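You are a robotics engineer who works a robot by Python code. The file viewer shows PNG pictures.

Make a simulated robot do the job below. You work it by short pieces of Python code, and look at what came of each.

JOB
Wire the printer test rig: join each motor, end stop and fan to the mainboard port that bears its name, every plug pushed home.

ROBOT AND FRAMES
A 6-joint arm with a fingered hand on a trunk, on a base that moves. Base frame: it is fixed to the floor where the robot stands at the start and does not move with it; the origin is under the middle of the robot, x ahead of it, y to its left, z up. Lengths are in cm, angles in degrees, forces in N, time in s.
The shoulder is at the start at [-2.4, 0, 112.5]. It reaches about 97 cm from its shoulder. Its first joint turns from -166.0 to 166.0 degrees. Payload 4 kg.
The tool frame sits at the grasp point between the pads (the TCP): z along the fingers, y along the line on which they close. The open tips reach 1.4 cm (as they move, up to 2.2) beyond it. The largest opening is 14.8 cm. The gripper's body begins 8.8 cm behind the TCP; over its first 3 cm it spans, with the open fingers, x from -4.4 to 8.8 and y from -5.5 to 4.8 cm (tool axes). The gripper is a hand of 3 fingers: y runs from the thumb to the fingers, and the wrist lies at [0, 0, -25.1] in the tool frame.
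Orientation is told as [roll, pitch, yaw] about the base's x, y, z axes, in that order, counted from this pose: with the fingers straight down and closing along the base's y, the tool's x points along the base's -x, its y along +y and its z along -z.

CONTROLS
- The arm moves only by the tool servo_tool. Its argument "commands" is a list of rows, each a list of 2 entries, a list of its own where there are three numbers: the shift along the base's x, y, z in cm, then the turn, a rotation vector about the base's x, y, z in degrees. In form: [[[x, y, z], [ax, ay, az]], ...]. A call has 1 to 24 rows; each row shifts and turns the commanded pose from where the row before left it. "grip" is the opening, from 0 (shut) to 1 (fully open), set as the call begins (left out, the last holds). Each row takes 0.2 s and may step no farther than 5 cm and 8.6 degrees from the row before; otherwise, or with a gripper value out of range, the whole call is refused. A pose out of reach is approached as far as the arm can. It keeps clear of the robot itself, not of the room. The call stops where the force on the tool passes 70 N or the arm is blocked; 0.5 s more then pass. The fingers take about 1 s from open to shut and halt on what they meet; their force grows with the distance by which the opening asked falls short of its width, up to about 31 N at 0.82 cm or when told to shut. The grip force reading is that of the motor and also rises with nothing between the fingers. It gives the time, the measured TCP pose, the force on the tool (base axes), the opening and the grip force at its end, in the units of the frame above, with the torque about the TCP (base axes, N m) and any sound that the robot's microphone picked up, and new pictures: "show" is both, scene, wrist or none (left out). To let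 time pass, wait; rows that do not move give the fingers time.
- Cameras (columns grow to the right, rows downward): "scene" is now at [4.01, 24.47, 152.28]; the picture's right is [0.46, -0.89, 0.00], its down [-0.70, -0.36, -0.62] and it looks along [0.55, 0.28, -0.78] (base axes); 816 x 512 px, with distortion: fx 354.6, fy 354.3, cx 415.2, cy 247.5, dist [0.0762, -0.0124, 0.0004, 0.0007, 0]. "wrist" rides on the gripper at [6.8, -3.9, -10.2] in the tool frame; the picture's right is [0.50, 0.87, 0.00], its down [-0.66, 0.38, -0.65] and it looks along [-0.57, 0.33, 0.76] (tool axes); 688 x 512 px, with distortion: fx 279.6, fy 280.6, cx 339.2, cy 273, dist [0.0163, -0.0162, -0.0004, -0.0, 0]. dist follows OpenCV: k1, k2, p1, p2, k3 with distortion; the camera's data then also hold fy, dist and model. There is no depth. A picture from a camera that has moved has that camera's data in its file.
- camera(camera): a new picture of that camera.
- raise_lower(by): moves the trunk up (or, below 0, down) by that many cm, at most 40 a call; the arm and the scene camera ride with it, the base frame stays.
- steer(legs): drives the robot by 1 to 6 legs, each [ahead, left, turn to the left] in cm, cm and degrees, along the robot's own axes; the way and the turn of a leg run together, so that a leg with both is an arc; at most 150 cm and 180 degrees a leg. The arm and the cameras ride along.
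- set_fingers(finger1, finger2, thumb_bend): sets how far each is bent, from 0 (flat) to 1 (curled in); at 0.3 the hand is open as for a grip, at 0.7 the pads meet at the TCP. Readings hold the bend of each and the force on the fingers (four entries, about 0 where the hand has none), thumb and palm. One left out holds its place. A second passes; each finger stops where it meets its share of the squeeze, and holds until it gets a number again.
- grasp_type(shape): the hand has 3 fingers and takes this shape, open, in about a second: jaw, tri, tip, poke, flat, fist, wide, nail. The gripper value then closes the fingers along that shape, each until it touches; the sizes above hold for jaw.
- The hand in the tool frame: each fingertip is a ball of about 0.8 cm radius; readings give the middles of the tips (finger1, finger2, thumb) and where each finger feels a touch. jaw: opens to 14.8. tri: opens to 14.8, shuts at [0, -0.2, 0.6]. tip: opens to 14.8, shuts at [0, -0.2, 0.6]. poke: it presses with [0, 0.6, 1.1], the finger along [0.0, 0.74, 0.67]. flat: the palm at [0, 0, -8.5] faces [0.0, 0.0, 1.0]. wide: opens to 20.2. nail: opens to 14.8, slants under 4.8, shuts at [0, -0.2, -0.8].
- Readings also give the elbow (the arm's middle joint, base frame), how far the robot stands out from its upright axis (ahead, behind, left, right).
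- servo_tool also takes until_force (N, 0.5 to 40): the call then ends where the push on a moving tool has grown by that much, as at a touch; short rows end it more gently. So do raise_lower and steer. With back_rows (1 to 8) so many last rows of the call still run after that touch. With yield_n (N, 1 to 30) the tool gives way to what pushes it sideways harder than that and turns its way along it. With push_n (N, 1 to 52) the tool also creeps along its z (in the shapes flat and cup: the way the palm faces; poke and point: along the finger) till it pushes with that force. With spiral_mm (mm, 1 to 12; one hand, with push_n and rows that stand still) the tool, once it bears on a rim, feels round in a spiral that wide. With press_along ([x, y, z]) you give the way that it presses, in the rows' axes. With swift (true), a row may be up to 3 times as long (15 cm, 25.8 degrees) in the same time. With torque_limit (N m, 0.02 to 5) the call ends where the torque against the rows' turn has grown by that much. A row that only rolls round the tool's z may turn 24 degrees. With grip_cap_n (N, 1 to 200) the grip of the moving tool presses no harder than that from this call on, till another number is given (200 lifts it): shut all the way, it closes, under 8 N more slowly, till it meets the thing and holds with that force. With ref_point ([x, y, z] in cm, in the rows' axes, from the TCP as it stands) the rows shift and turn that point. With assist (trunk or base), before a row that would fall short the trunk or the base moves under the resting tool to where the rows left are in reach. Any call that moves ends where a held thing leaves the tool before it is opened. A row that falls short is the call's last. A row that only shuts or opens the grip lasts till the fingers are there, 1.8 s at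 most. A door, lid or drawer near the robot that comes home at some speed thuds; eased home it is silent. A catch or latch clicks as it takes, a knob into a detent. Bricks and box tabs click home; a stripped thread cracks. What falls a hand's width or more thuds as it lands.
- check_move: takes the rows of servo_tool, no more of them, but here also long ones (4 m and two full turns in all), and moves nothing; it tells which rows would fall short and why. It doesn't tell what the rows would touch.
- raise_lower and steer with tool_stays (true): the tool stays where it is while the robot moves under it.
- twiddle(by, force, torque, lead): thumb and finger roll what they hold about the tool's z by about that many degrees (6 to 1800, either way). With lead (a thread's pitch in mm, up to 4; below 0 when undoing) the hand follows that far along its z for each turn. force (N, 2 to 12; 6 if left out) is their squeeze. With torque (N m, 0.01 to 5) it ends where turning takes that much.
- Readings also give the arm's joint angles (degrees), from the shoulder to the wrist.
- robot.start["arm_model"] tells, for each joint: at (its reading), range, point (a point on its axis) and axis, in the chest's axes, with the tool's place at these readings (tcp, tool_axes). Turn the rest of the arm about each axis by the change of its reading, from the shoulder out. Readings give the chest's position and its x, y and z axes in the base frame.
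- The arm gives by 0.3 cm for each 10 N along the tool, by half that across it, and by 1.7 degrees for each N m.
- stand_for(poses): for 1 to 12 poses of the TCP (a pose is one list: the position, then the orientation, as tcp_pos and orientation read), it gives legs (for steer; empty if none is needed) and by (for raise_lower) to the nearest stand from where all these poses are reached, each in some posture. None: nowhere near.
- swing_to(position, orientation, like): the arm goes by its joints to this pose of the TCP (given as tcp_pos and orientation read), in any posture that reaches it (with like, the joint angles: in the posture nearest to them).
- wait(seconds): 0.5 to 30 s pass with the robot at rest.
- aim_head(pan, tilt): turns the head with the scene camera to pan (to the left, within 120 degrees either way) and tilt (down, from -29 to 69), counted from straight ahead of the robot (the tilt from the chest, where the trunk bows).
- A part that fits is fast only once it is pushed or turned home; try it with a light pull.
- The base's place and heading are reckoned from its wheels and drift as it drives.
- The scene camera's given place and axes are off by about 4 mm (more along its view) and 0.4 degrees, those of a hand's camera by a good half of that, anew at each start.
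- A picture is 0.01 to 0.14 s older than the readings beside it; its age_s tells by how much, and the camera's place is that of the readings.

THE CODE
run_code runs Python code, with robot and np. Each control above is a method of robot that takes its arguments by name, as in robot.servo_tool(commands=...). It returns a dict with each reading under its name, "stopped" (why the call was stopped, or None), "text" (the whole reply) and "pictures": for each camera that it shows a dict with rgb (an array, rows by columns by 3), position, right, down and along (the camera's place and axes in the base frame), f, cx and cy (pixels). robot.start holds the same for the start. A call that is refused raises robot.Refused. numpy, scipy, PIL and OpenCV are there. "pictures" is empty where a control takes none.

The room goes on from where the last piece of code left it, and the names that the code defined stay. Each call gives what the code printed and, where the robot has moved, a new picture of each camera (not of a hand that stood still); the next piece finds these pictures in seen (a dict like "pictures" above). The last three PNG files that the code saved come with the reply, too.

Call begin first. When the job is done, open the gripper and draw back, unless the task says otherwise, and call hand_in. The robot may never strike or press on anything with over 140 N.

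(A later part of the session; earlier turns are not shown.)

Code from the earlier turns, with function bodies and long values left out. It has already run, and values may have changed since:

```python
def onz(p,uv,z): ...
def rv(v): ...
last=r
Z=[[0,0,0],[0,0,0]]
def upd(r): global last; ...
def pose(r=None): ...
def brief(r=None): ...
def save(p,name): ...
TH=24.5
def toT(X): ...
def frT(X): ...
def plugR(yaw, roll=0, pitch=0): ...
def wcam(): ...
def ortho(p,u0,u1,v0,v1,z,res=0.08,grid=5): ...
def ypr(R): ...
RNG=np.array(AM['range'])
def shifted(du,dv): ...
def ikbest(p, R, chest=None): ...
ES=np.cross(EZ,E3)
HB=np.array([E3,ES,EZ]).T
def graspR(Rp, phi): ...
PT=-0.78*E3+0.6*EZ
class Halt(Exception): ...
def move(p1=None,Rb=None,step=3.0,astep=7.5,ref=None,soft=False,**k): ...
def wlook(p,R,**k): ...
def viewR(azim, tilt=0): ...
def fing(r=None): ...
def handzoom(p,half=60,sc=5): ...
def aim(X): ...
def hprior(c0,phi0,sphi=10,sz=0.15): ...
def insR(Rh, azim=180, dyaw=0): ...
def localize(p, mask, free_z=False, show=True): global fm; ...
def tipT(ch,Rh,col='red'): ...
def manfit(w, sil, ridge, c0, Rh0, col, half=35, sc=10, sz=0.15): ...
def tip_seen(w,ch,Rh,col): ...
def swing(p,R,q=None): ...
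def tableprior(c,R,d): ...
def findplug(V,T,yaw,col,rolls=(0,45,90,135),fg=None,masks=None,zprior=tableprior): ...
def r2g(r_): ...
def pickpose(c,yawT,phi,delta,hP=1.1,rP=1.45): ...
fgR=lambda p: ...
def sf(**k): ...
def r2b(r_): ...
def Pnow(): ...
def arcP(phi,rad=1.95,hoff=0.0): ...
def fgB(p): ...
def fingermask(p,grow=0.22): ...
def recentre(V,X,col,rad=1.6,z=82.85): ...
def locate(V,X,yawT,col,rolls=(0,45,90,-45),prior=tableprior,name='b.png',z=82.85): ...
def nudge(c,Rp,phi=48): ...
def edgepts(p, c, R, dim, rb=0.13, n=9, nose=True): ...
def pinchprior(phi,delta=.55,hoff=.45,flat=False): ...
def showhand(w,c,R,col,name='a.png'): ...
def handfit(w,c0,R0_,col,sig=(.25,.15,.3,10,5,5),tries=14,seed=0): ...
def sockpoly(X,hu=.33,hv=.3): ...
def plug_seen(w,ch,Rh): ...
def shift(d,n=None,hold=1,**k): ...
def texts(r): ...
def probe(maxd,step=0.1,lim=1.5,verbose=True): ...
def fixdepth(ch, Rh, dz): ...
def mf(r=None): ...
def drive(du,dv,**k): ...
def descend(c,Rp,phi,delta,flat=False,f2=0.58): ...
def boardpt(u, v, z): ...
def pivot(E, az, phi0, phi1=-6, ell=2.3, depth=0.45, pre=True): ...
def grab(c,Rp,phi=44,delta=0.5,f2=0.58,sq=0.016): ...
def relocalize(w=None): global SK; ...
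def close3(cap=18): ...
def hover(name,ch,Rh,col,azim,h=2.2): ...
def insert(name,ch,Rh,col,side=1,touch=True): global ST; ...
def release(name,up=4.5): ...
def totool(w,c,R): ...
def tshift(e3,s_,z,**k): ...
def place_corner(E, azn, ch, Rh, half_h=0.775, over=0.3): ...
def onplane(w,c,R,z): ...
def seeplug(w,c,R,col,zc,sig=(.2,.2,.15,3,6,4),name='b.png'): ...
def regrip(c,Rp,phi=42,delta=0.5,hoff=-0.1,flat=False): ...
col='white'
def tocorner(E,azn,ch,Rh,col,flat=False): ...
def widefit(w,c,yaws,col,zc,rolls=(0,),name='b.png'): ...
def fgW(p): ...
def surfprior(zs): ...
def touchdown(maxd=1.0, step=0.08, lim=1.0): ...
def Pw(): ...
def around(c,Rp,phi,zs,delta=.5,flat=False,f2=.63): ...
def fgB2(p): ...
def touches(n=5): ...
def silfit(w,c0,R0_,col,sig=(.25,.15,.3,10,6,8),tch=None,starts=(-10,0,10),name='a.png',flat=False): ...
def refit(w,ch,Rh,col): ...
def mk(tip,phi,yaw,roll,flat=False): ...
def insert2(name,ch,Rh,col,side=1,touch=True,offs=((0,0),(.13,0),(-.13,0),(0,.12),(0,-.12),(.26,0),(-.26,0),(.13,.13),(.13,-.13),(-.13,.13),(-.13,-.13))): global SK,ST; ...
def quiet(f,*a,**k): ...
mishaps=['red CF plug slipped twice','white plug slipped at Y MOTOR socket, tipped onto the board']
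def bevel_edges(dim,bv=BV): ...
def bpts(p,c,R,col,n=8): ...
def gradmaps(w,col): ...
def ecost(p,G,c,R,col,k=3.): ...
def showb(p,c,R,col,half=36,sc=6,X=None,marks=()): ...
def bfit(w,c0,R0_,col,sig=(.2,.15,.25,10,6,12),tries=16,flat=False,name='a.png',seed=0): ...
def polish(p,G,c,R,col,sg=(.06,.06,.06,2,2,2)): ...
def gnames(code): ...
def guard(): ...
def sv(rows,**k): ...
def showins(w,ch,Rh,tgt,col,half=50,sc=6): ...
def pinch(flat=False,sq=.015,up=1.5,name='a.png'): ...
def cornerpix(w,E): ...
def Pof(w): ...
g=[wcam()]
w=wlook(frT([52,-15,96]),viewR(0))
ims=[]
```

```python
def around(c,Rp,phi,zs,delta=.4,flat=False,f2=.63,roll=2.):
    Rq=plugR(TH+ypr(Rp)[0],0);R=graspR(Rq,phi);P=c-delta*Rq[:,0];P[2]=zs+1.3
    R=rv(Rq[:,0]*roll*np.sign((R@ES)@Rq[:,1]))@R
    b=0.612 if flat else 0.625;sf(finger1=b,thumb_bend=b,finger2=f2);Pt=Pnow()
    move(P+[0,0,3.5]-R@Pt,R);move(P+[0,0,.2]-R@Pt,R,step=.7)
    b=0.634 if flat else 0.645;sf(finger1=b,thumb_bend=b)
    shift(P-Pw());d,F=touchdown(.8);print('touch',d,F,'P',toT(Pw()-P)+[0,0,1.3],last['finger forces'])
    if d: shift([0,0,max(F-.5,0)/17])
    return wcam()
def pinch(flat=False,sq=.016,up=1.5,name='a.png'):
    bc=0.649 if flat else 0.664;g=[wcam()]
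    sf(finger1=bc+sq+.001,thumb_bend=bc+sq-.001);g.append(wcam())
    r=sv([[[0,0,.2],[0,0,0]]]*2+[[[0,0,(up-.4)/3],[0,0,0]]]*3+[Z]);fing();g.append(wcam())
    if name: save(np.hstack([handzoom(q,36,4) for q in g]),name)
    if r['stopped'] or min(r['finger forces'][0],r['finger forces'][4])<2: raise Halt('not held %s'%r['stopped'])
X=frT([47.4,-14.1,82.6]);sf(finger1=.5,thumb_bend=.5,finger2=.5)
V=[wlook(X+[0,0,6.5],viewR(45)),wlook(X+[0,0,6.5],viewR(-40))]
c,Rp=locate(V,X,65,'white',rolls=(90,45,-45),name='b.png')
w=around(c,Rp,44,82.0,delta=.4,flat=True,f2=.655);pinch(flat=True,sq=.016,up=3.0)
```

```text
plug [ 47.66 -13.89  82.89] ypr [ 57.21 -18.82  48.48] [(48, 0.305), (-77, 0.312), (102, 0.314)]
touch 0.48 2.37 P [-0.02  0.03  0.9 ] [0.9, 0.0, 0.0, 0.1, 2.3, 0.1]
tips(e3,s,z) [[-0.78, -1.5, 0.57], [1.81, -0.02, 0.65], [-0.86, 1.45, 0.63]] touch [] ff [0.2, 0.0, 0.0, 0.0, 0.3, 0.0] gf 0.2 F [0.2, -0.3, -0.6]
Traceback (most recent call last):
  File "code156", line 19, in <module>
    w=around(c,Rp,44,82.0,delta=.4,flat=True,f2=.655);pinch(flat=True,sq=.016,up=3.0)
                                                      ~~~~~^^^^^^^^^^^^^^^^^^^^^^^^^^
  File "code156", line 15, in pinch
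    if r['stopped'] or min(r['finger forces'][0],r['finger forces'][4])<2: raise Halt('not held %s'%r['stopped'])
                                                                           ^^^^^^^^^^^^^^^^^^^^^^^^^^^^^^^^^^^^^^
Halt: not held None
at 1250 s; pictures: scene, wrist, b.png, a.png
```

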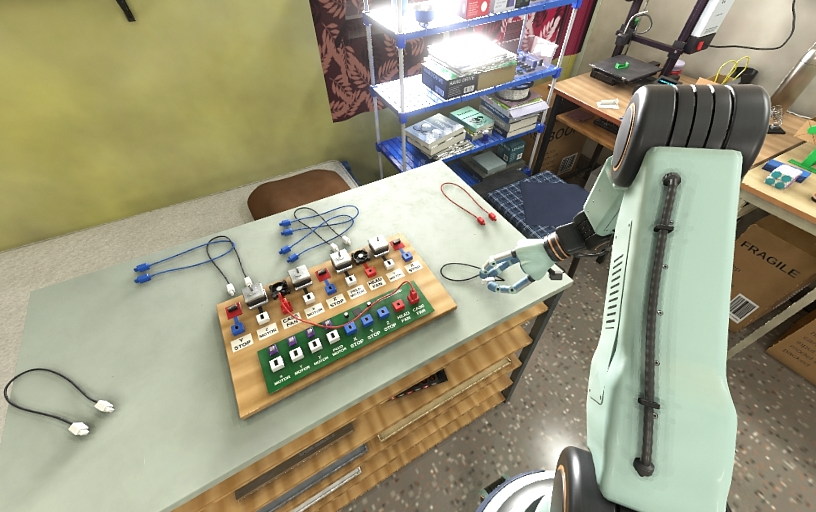

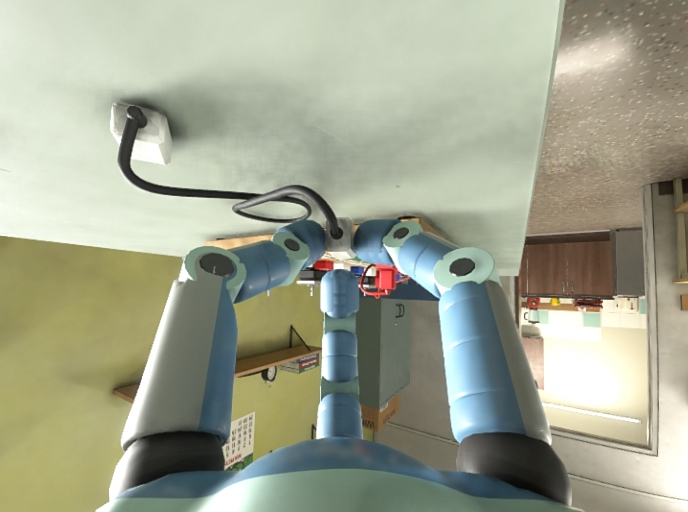

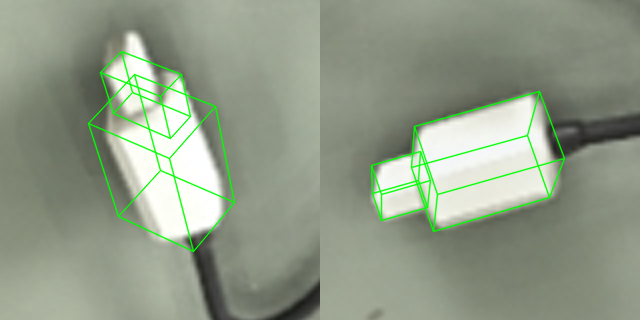

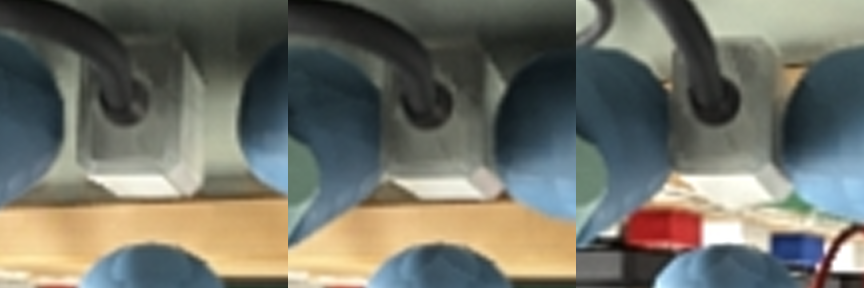

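```python
g=[]
for b in (.672,.680):
    sf(finger1=b+.001,thumb_bend=b-.001);fing();g.append(wcam())
save(np.hstack([handzoom(q,36,6) for q in g]),'a.png')
```

```text
tips(e3,s,z) [[-0.48, -1.04, 0.7], [1.81, -0.02, 0.65], [-0.72, 1.2, 0.55]] touch [[-0.54, -0.5, 0.54], None, [-0.78, 0.67, 0.48]] ff [4.9, 0.0, 0.1, 0.1, 4.8, 0.0] gf 4.5 F [-0.4, 0.6, -0.2]
tips(e3,s,z) [[-0.57, -1.28, 0.54], [1.81, -0.02, 0.65], [-0.76, 1.32, 0.64]] touch [[-0.58, -0.6, 0.59], None, [-0.72, 0.61, 0.57]] ff [2.0, 0.0, 0.0, 0.1, 2.1, 0.0] gf 1.9 F [-0.2, -0.3, 0.3]
at 1252 s; pictures: scene, wrist, a.png
```

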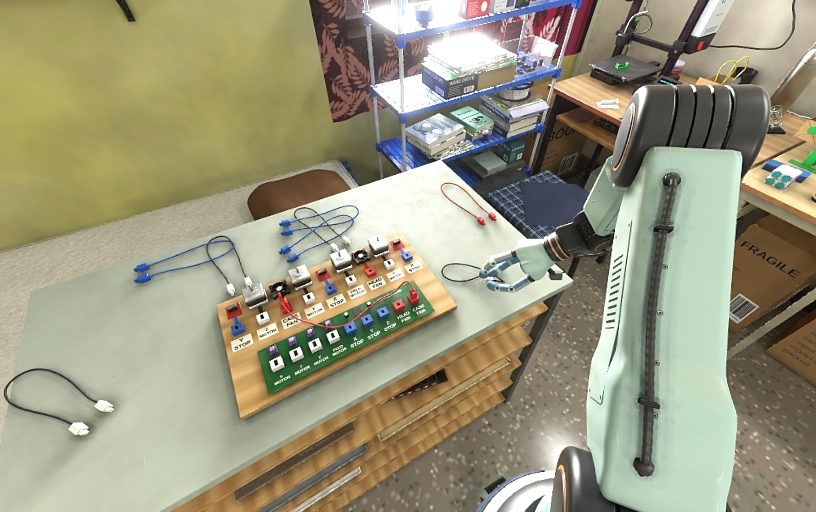

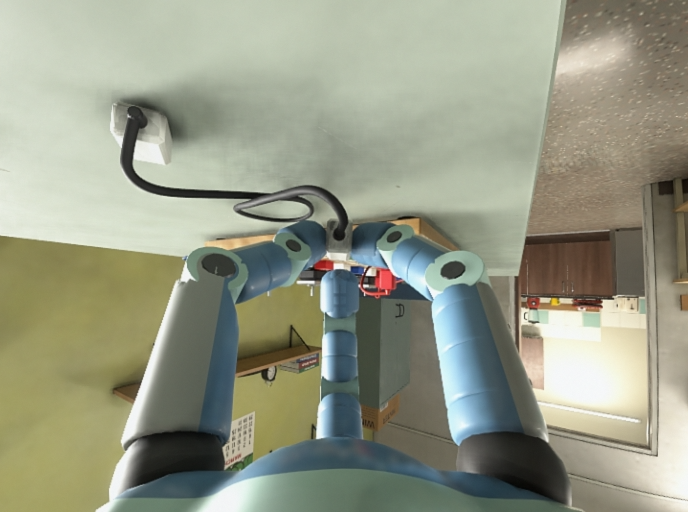

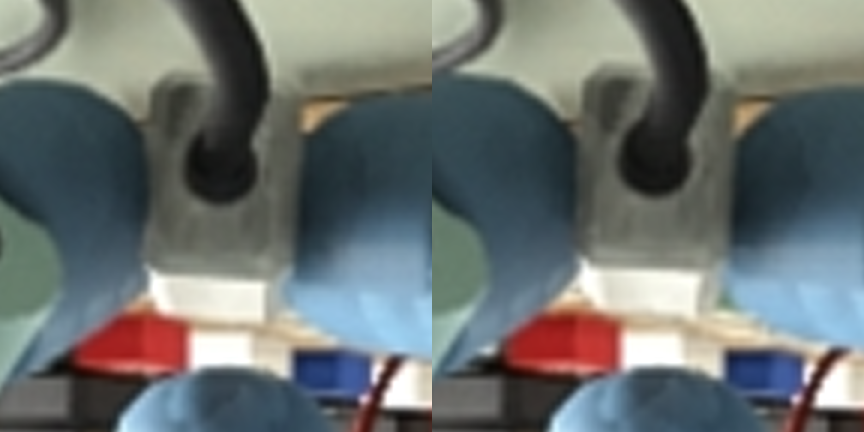

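```python
for b in (.680,.684):
    sf(finger1=b+.001,thumb_bend=b-.001);fing();print(last['bend'])
    if last['finger forces'][0]>5: break
upd(robot.wait(seconds=2));fing();save(handzoom(wcam(),36,6),'a.png')
```

```text
tips(e3,s,z) [[-0.89, -1.2, 0.72], [1.81, -0.02, 0.65], [-0.74, 1.17, 0.66]] touch [[-0.75, -0.58, 0.74], None, [-0.84, 0.62, 0.61]] ff [4.6, 0.0, 0.0, 0.0, 4.6, 0.0] gf 4.9 F [0.1, 0.1, -0.7]
[0.66, 0.65, 0.66]
tips(e3,s,z) [[-0.13, -1.27, 0.47], [1.81, -0.02, 0.65], [-0.59, 0.95, 0.7]] touch [[-0.25, -0.69, 0.58], None, [-0.48, 0.38, 0.56]] ff [7.6, 0.0, 0.0, 0.1, 7.7, 0.0] gf 7.6 F [-0.8, -1.0, 0.0]
[0.68, 0.65, 0.69]
tips(e3,s,z) [[-0.13, -1.27, 0.47], [1.81, -0.02, 0.65], [-0.59, 0.95, 0.7]] touch [[-0.33, -0.77, 0.57], None, [-0.47, 0.49, 0.65]] ff [7.8, 0.1, 0.0, 0.0, 7.7, 0.1] gf 8.0 F [0.6, -0.6, 0.7]
at 1257 s; pictures: scene, wrist, a.png
```

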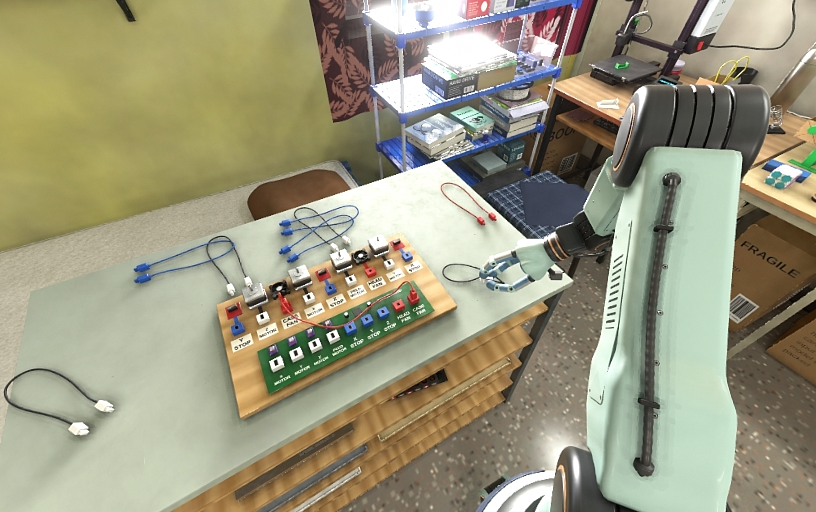

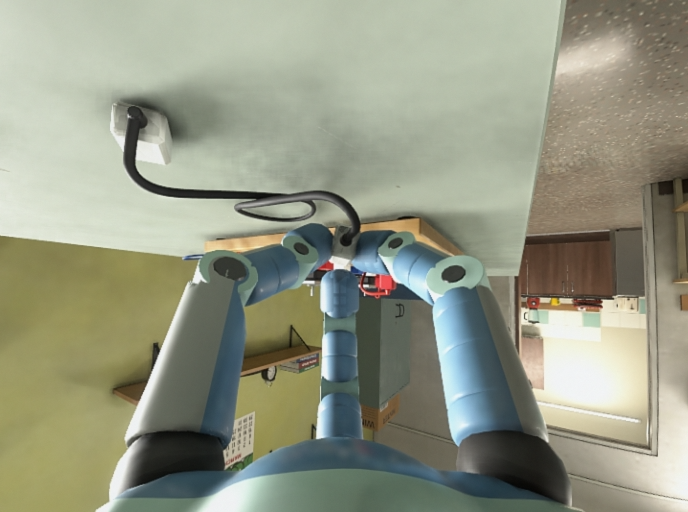

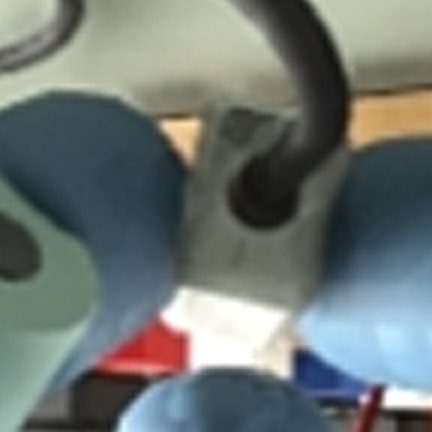

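```python
shift([0,0,-2.6],n=5,hold=2);d,F=probe(.6,step=.08,lim=.8,verbose=False);print(d,F)
sf(finger1=.645,thumb_bend=.645);sf(finger1=.645,thumb_bend=.645);fing();d,F=touchdown(.5);print(d,F);shift([0,0,max(F-.3,0)/17])
shift(plugR(TH+57)[:,0]*.25,n=2)
save(handzoom(wcam(),36,6),'b.png')
```

```text
None [-0.33 -0.34  0.38]
tips(e3,s,z) [[-0.9, -1.68, 0.57], [1.81, -0.02, 0.65], [-1.18, 1.86, 0.82]] touch [None, None, [-1.65, 1.83, 1.69]] ff [0.0, 0.0, 0.0, 0.1, 9.7, 0.0] gf 4.9 F [-0.2, -4.0, 10.0]
0.08 11.12
at 1270 s; pictures: scene, wrist, b.png
```

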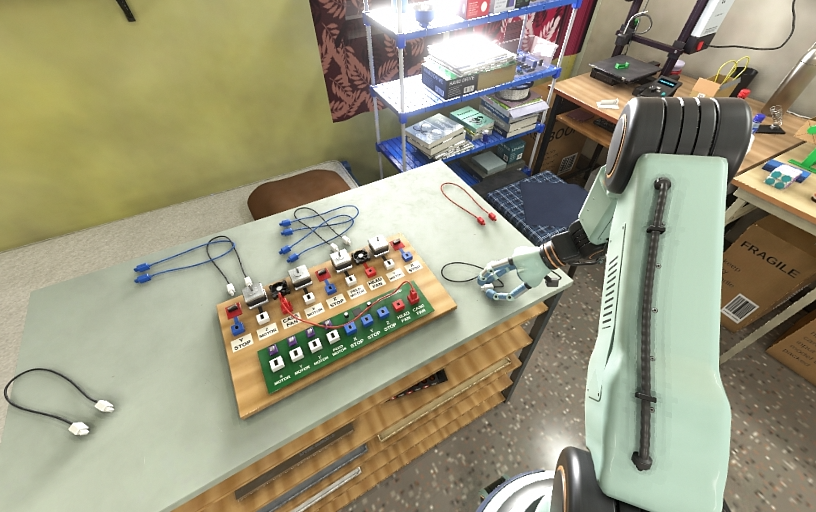

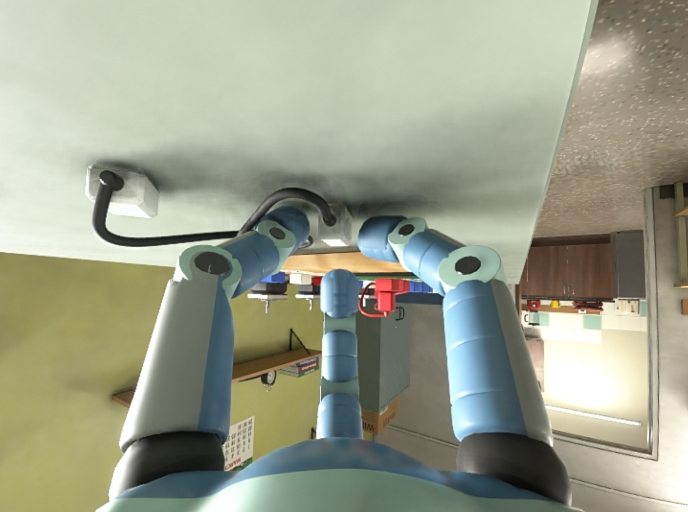

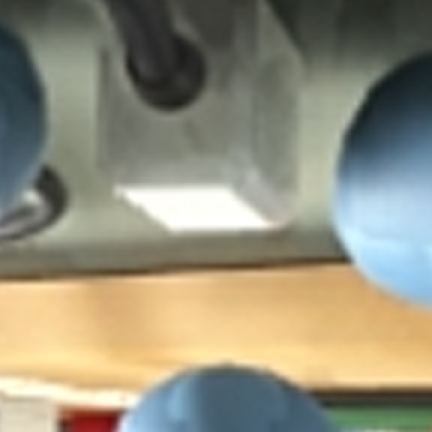

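```python
fing();shift([0,0,3.5],n=5);sv([Z]*4,grip=r2g(4.5),grip_cap_n=200);fing()
def look2(X,az,col,rolls=(0,90,45,-45),yaw=None,zs=82.,h=6.5,name='b.png'):
    global V
    X=np.array(X,float);V=[wlook(X+[0,0,h],viewR(a)) for a in az]
    return locate(V,X,yaw,col,rolls=rolls,name=name,prior=surfprior(zs),z=zs+.85)
c,Rp=look2(frT([47.7,-13.8,82.7]),(-40,45),col,yaw=65)
if abs(ypr(Rp)[2])<25:
    move(c+[0,0,6.5],viewR(-40));w=around(c,Rp,44,82.0,delta=.35,f2=.63);pinch(sq=.016,up=3.0)
```

```text
tips(e3,s,z) [[-0.9, -1.68, 0.57], [1.81, -0.02, 0.65], [-1.3, 2.25, 1.12]] touch [None, None, [-1.87, 2.26, 1.93]] ff [0.0, 0.0, 0.0, 0.1, 3.7, 0.0] gf 1.2 F [-0.7, -0.5, 3.7]
tips(e3,s,z) [[-2.33, -3.93, 0.64], [4.44, 0.0, 0.54], [-2.3, 3.86, 0.61]] touch [] ff [0.1, 0.0, 0.1, 0.1, 0.1, 0.0] gf 0.0 F [0.1, -0.6, -0.4]
plug [ 47.71 -14.2   83.01] ypr [68.96 -2.36 -0.52] [(0, 0.178), (46, 0.293), (-75, 0.309), (104, 0.31)]
touch 0.56 2.51 P [ 0.08 -0.09  0.92] [2.0, 0.0, 0.0, 0.1, 2.1, 0.0]
tips(e3,s,z) [[-0.39, -1.03, 0.61], [2.11, 0.1, 0.59], [-0.78, 1.36, 0.6]] touch [[-0.36, -0.42, 0.57], None, [-0.55, 0.69, 0.51]] ff [6.9, 0.1, 0.1, 0.0, 6.9, 0.0] gf 7.1 F [0.0, -1.0, -0.6]
at 1299 s; pictures: scene, wrist, b.png, a.png
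```

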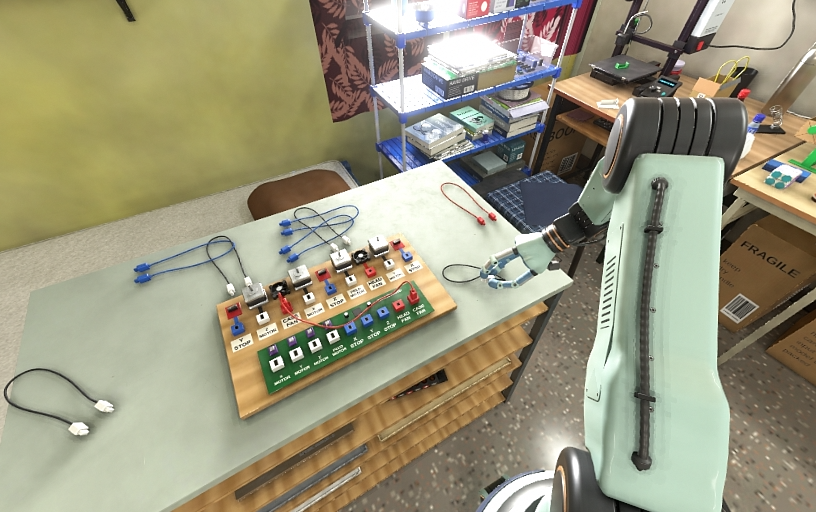

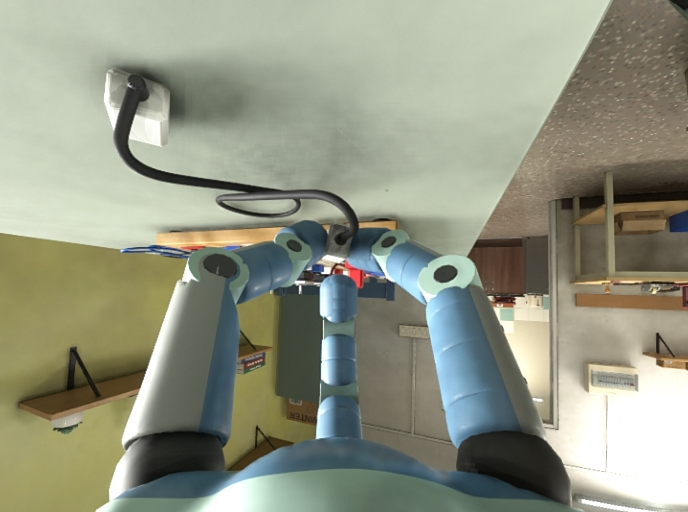

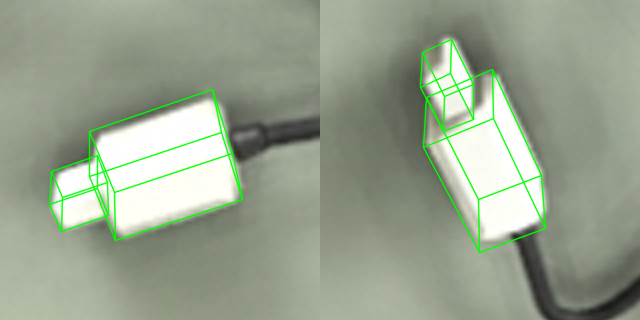

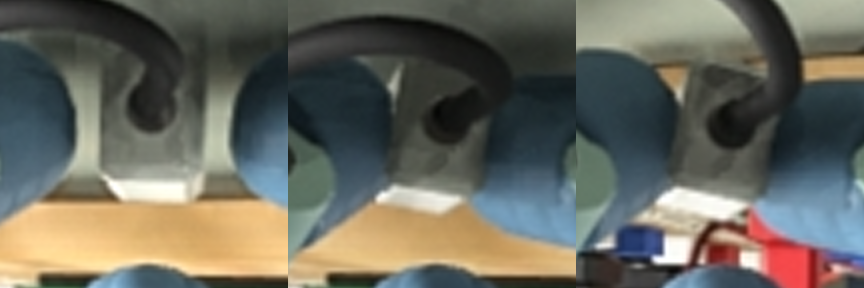

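```python
shift([0,0,2],n=2)
move(frT([45,-9,89]),viewR(0),ref=PT,step=1.5,astep=6)
move(frT([44,-5,88]),viewR(180),ref=PT,step=1.5,astep=6);fing()
w=pivot(boardpt(47.05,-1.8,83.8),180,44,phi1=0,depth=0.38)
c0,Rq=pinchprior(10,delta=.5,hoff=.2);ch,Rh=bfit(w,c0,Rq,col,sig=(.25,.15,.25,7,5,10),tries=20)
```

```text
tips(e3,s,z) [[-0.33, -1.02, 0.62], [2.11, 0.1, 0.59], [-0.74, 1.27, 0.72]] touch [[-0.37, -0.55, 0.61], None, [-0.62, 0.74, 0.6]] ff [7.0, 0.0, 0.0, 0.0, 6.9, 0.1] gf 7.1 F [0.3, 0.1, 0.3]
wall at 2.08 expected 1.6 True
[(1.7, 0.3, 6.6), (2.0, 0.1, 6.3), (1.5, 0.1, 6.4), (1.7, 0.7, 6.3), (1.8, -0.2, 6.2), (1.8, 0.8, 6.3)]
tips(e3,s,z) [[-0.21, -0.91, 0.45], [2.11, 0.1, 0.59], [-0.74, 1.27, 0.72]] touch [[-0.37, -0.38, 0.56], None, [-0.66, 0.78, 0.65]] ff [6.6, 0.1, 0.0, 0.0, 6.6, 0.0] gf 6.7 F [0.4, -0.1, -0.7]
bfit {'c': [-0.89, 0.1, 0.92], 'phi': 10.0, 'yaw': -3.1, 'roll': 13.7} tip [-0.57  0.    2.74] [(-39, 10, -3, 14), (-38, 10, -4, 14), (-37, 10, -4, 16), (-37, 10, -2, 16)]
at 1322 s; pictures: scene, wrist, b.png, a.png
```

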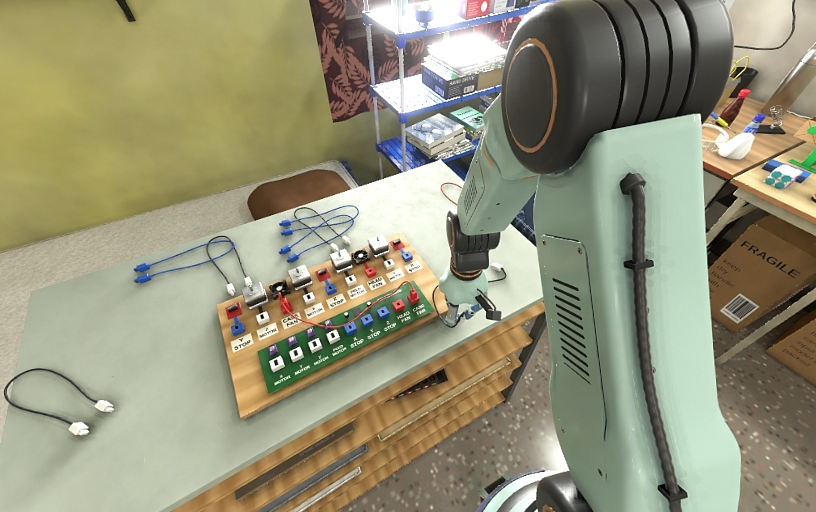

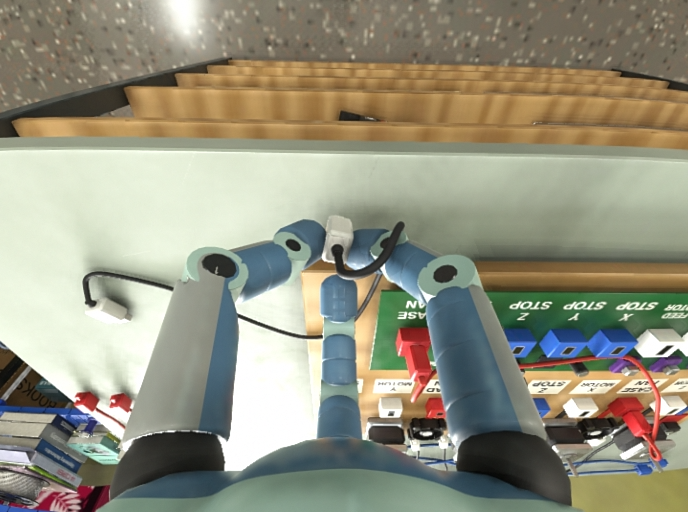

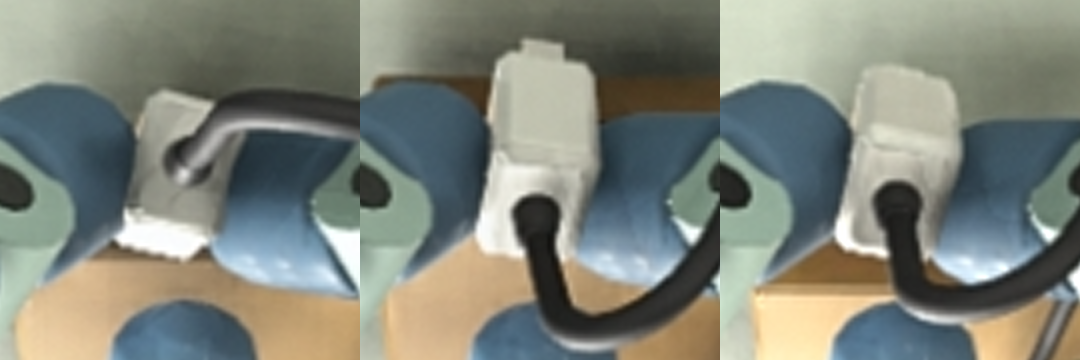

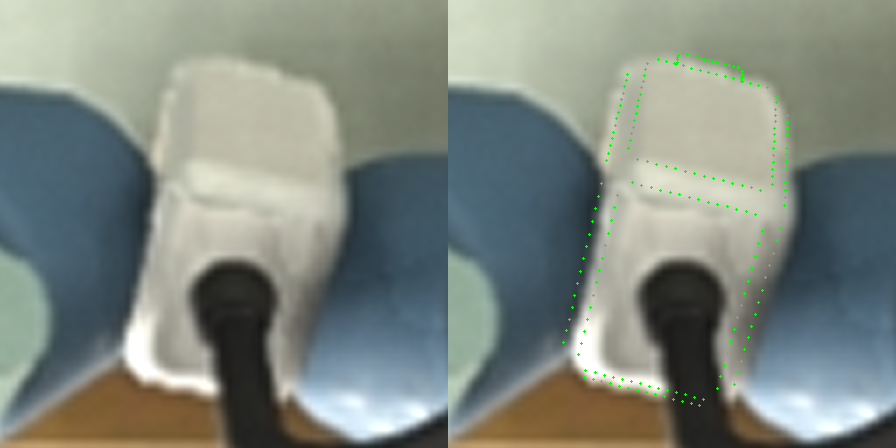

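```python
Ri=insR(Rh,0);move(frT([43,-3,82.6])-Ri@tipT(ch,Rh,col),Ri,step=.5,astep=3);g=[wcam()]
for i in range(16):
    r=sv([[[0,0,-.07],[0,0,0]],Z,Z,Z]);F=mf()
    if F[2]>.5: print(i,F,r['finger forces'],(np.array(r['fingertips'])@HB)[0].round(2),toT(tip_seen(wcam(),ch,Rh,col)))
    if F[2]>4: break
g.append(wcam());shift([0,0,1.5],n=3,hold=2);g.append(wcam());fing();save(np.hstack([handzoom(q,36,5) for q in g]),'b.png')
```

```text
1 [-0.96  0.03  2.59] [2.3, 4.6, 0.0, 0.0, 2.4, 0.1] [-1.36 -1.11  0.82] [42.9  -3.03 82.67]
2 [-1.89  0.1   4.44] [2.6, 4.6, 0.1, 0.1, 2.5, 0.0] [-1.26 -1.11  0.71] [42.9  -3.03 82.67]
tips(e3,s,z) [[-0.96, -0.58, 0.39], [2.18, 0.0, 0.62], [-0.7, 1.28, 0.65]] touch [] ff [0.0, 0.1, 0.0, 0.0, 0.1, 0.1] gf 0.1 F [0.3, -0.2, 0.0]
at 1332 s; pictures: scene, wrist, b.png
```

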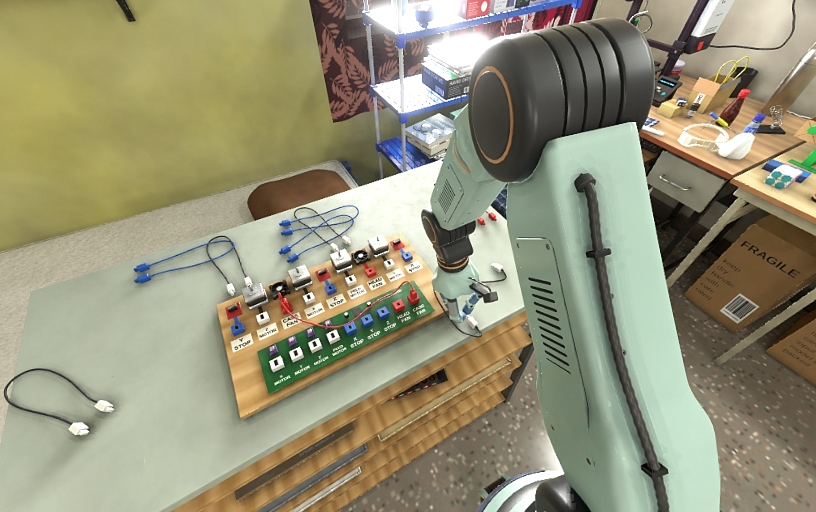

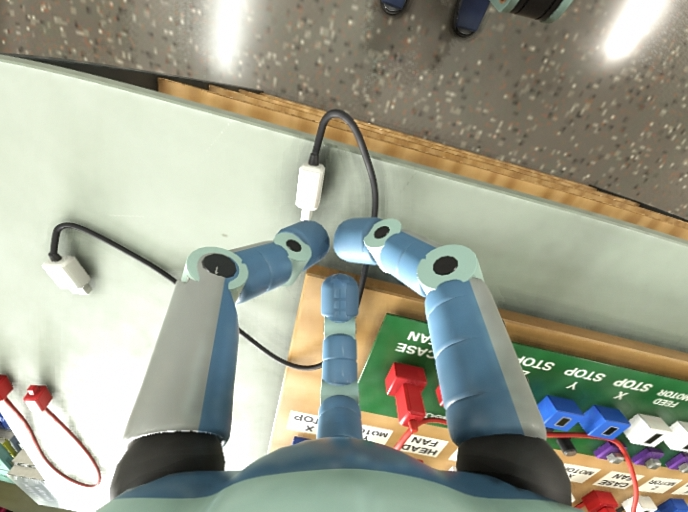

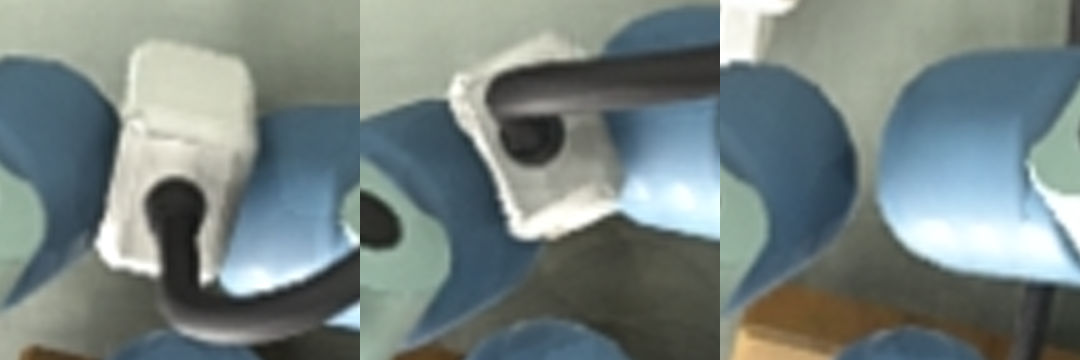

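```python
mishaps.append('white plug dropped ~1 cm on the table twice during grip tests')
shift([0,0,3.5],n=4);sv([Z]*4,grip=r2g(4.5),grip_cap_n=200)
X=onz(seen['wrist'],(310,188),82.8);print(toT(X))
c,Rp=look2(X,(180,90),col,yaw=-15)
for dv in (0,10,20):
  for du in (0,-8): print(du,dv,ikbest(c,graspR(plugR(TH+ypr(Rp)[0]),42),shifted(du,dv)))
print(RNG)
```

```text
[42.25 -4.84 82.8 ]
plug [41.72 -4.9  82.87] ypr [ 2.76 -0.6  -0.6 ] [(0, 0.17), (-3, 0.171), (-53, 0.353), (88, 0.363)]
0 0 (array([ 38.,  44.,   0., 148., 144.,  66., 111.]), True)
-8 0 (array([ 29.,  42.,   0., 138., 148.,  56., 119.]), True)
0 10 (array([ 52.,  44.,   0., 137., 126.,  56., 119.]), True)
-8 10 (array([ 42.,  44.,   0., 128., 130.,  50., 127.]), True)
0 20 (array([ 61.,  47.,   0., 122., 109.,  51., 133.]), True)
-8 20 (array([ 52.,  48.,   0., 114., 112.,  47., 140.]), True)
[[-164.  164.]
 [ -84.  118.]
 [   0.    0.]
 [   2.  147.]
 [-164.  164.]
 [-115.  115.]
 [-172.  172.]]
at 1338 s; pictures: scene, wrist, b.png
```

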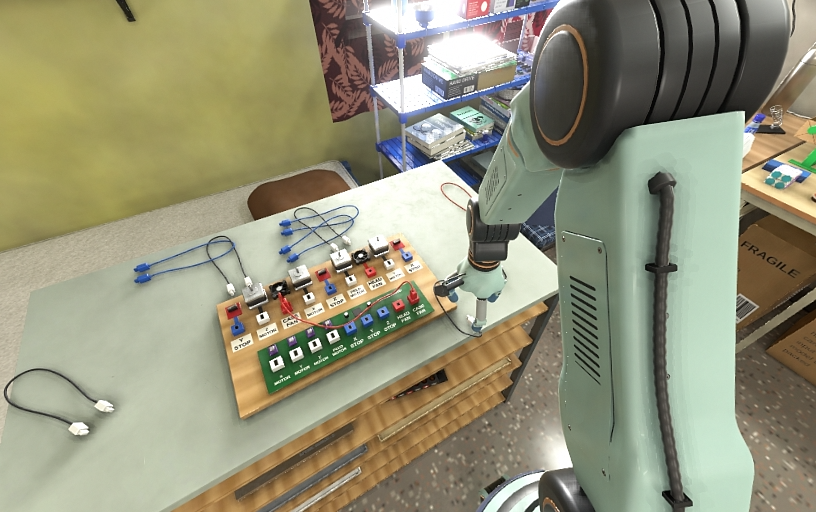

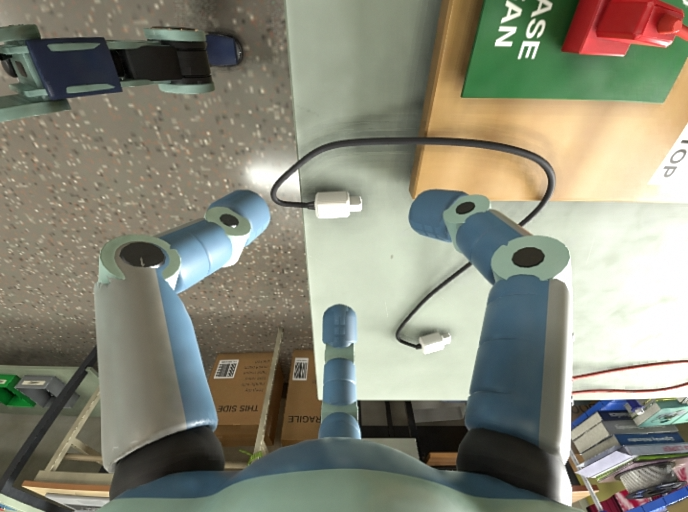

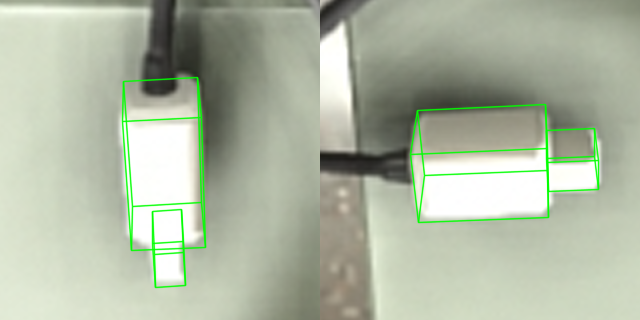

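```python
def pinch(flat=False,sq=.015,up=1.5,name='a.png'):
    bc=0.649 if flat else 0.665;g=[wcam()]
    sf(finger1=bc,thumb_bend=bc)
    sf(finger1=bc+sq+.001,thumb_bend=bc+sq-.001);g.append(wcam())
    r=sv([[[0,0,.2],[0,0,0]]]*2+[[[0,0,(up-.4)/3],[0,0,0]]]*3+[Z]);fing();g.append(wcam())
    if name: save(np.hstack([handzoom(q,36,4) for q in g]),name)
    if r['stopped'] or min(r['finger forces'][0],r['finger forces'][4])<2: raise Halt('not held %s'%r['stopped'])
move(frT([46,5,97]),viewR(90));drive(-2,14)
move(frT([50,8,95]),viewR(0));w=quiet(relocalize);w=relocalize()
c,Rp=look2(frT([41.7,-4.9,82.8]),(45,-45),col,yaw=0,rolls=(0,),name=None)
move(c+[0,0,7],graspR(plugR(TH+70),55));move(c+[0,0,7],graspR(plugR(TH+ypr(Rp)[0]),43));brief()
w=around(c,Rp,43,82.0,delta=.35,f2=.63);pinch(sq=.015,up=3.0)
```

```text
base [ 5.43 23.79] 24.4 None
board [ 0.   -0.   -0.02  0.01] ['pFM', 'pXS', 'pYS', 'pZS', 'pHF'] rms px 0.04
plug [41.78 -5.11 82.69] ypr [ 2.73 -0.23 -0.19] [(0, 0.146)]
t 1354.3 p [40.34, 12.5, 89.62] o [28.1, -39.6, -13.0] F [0.6, 1.0, -0.7] w 7.34 ff [0.0, 0.0, 0.0, 0.0, 0.0, 0.0] J [54.4, 33.3, 0.0, 131.2, 112.1, 47.6, 136.9]  
touch 0.64 4.11 P [-0.08 -0.03  0.91] [1.6, 0.0, 0.0, 0.0, 3.0, 0.0]
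tips(e3,s,z) [[-0.44, -0.86, 0.54], [2.13, -0.1, 0.6], [-0.77, 1.41, 0.52]] touch [[-0.48, -0.28, 0.51], None, [-0.7, 0.8, 0.48]] ff [7.1, 0.0, 0.1, 0.0, 7.2, 0.1] gf 6.8 F [0.1, -0.6, -0.9]
at 1371 s; pictures: scene, wrist, a.png
```

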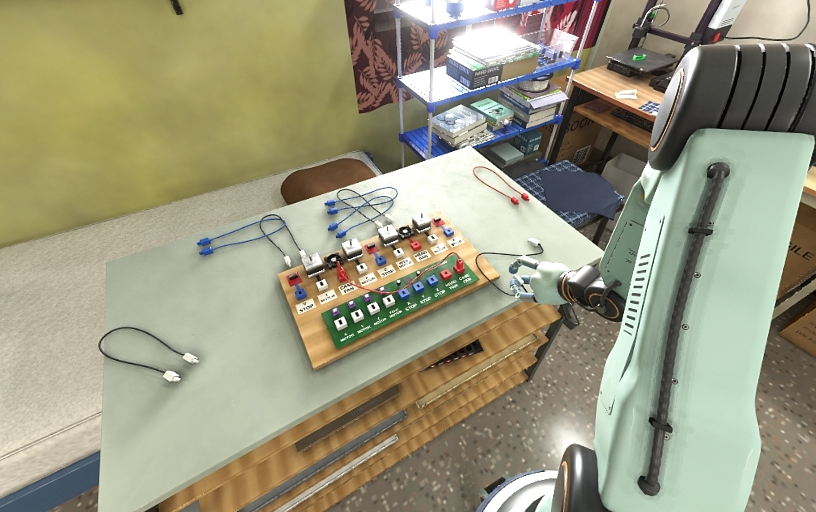

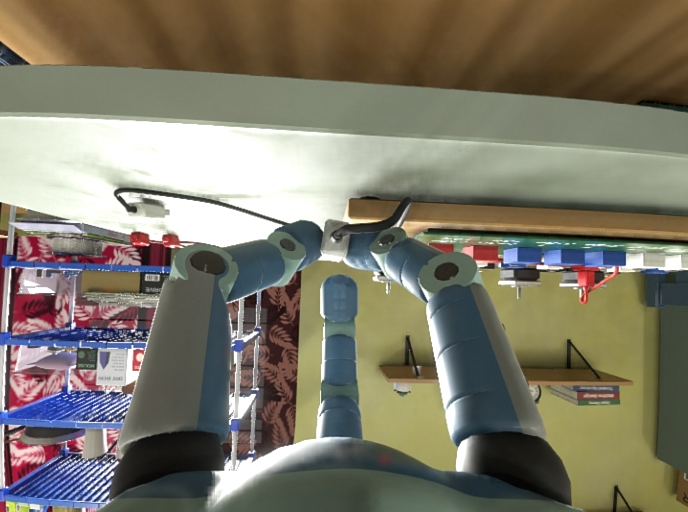

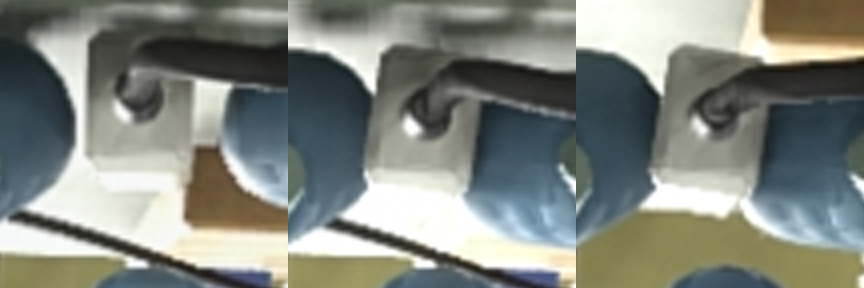

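```python
def tovert(P,az,via=None):
    # bring the hand upright at P with the camera at az, the way the last joint allows
    shift([0,0,1.5],n=2)
    if via is not None:
        for a,t in via: move(P-viewR(a,t)@PT,viewR(a,t),ref=PT,step=1.5,astep=6)
    move(P-viewR(az)@PT,viewR(az),ref=PT,step=1.5,astep=6)
tovert(frT([43,-5,88.5]),180,via=((250,35),(-20,0),(90,0)));fing()
w=pivot(boardpt(47.15,-1.8,83.8),180,43,phi1=-2,depth=0.38)
shift(frT([-1,0,0]));w=wcam()
ch,Rh=bfit(w,*pinchprior(8,delta=.5,hoff=.2),col,sig=(.25,.15,.25,7,5,10),tries=20,name=None);g=[w]
for cap in (4,6,8,11):
    sv([Z]*6,grip=0.0,grip_cap_n=cap);upd(robot.wait(seconds=1));fing();g.append(wcam())
save(np.hstack([handzoom(q,36,4) for q in g]),'a.png')
```

```text
tips(e3,s,z) [[-0.44, -0.86, 0.54], [2.13, -0.1, 0.6], [-0.82, 1.43, 0.52]] touch [[-0.55, -0.25, 0.5], None, [-0.75, 0.84, 0.48]] ff [7.1, 0.0, 0.0, 0.0, 7.1, 0.0] gf 7.4 F [0.2, -0.1, -0.5]
wall at 1.95 expected 1.57 True
[(0.6, -0.4, 7.2), (1.1, 1.0, 7.1), (2.1, 0.8, 7.0), (2.6, 2.1, 6.8), (2.6, 2.8, 7.1), (1.7, 3.4, 7.2)]
tips(e3,s,z) [[-0.46, -0.77, 0.34], [2.13, -0.1, 0.6], [-0.82, 1.43, 0.52]] touch [[-0.53, -0.24, 0.51], None, [-0.75, 0.93, 0.5]] ff [7.1, 0.1, 0.0, 0.0, 7.2, 0.0] gf 7.4 F [0.7, -0.7, -1.2]
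bfit {'c': [-0.8, 0.2, 0.97], 'phi': 15.9, 'yaw': -1.2, 'roll': 10.3} tip [-0.29  0.16  2.75] [(-23, 16, -1, 10), (-23, 15, -2, 10), (-22, 14, 0, 10), (-22, 15, 0, 10)]
tips(e3,s,z) [[-0.38, -0.53, 0.67], [0.7, 0.05, 0.62], [-0.36, 0.63, 0.55]] touch [] ff [0.0, 0.1, 0.1, 0.0, 0.0, 0.0] gf 4.0 F [0.3, 0.2, -0.5]
tips(e3,s,z) [[-0.38, -0.53, 0.67], [0.53, 0.02, 0.7], [-0.36, 0.63, 0.55]] touch [] ff [0.1, 0.0, 0.0, 0.1, 0.0, 0.0] gf 6.2 F [0.6, 0.5, -0.1]
tips(e3,s,z) [[-0.38, -0.53, 0.67], [0.53, 0.02, 0.7], [-0.38, 0.59, 0.58]] touch [] ff [0.1, 0.1, 0.1, 0.0, 0.0, 0.0] gf 7.5 F [0.2, 0.1, 0.7]
tips(e3,s,z) [[-0.38, -0.53, 0.67], [0.6, -0.01, 0.59], [-0.38, 0.59, 0.58]] touch [] ff [0.2, 0.0, 0.0, 0.0, 0.1, 0.0] gf 11.1 F [0.0, -0.3, -0.4]
at 1407 s; pictures: scene, wrist, b.png, a.png
```

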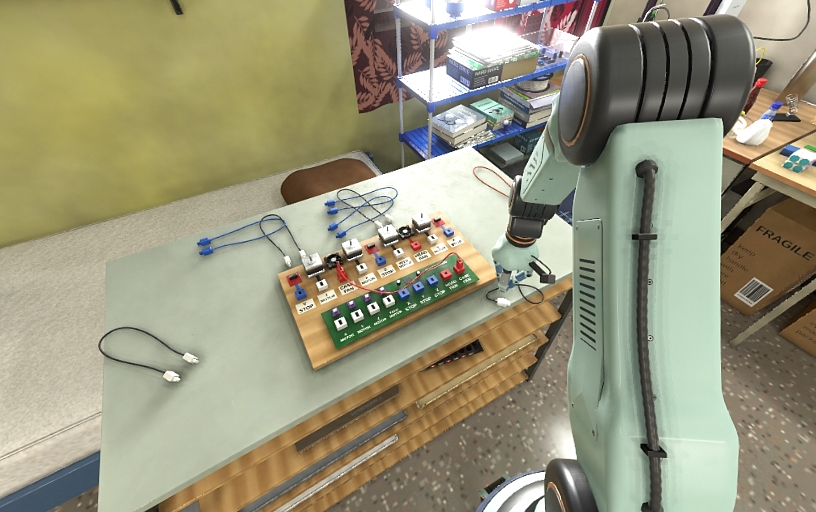

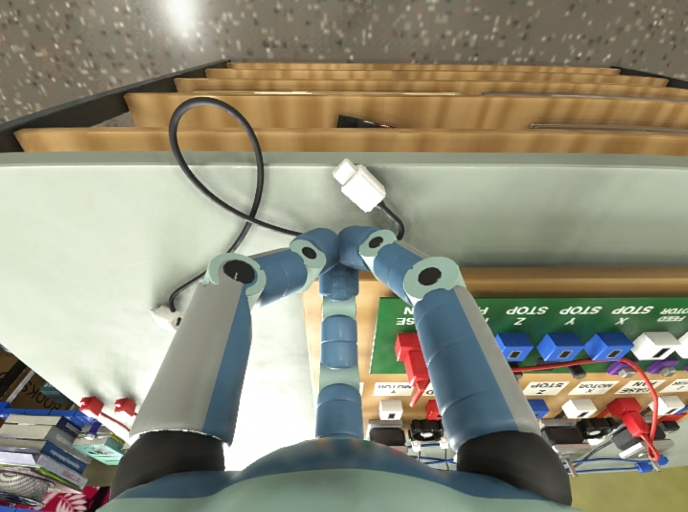

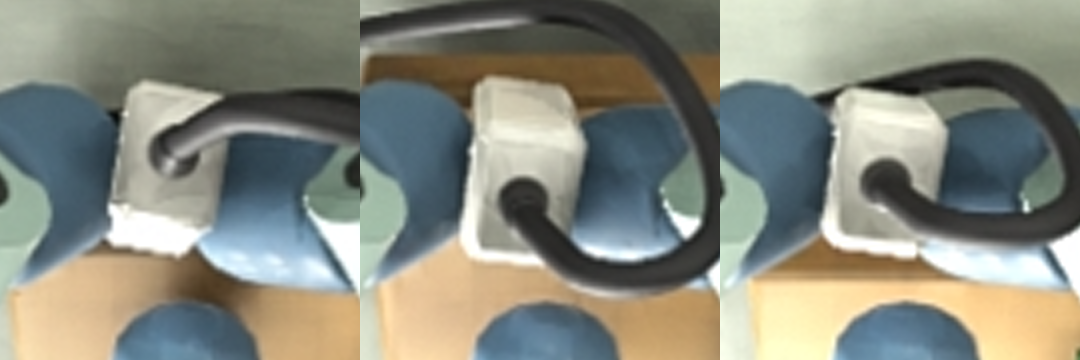

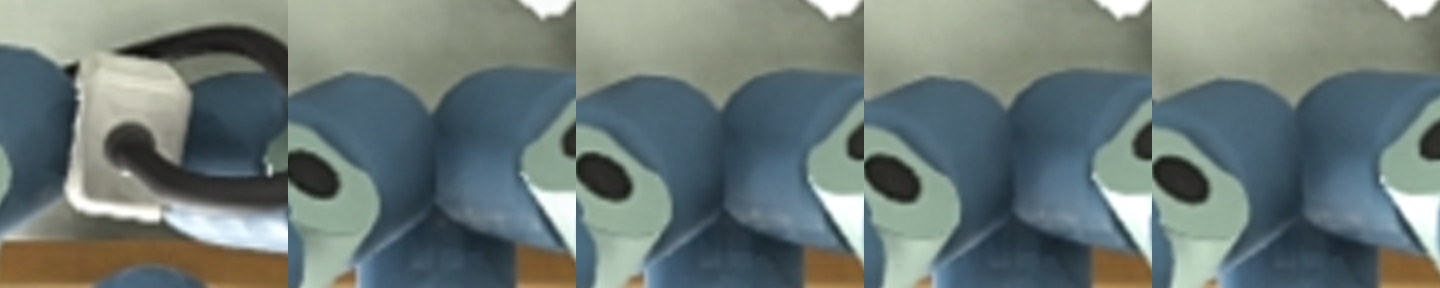

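```python
mishaps.append('white plug dropped ~3 cm on table in another grip test')
shift([0,0,4],n=4);sv([Z]*4,grip=r2g(5),grip_cap_n=200)
w=wlook(frT([46,-9,97]),viewR(90));w2=wlook(frT([46,-9,97]),viewR(0));save(np.hstack([ortho(q,30,60,-28,6,82.6,0.05,4) for q in (w,w2)]),'a.png')
```

```text
at 1416 s; pictures: scene, wrist, a.png
```

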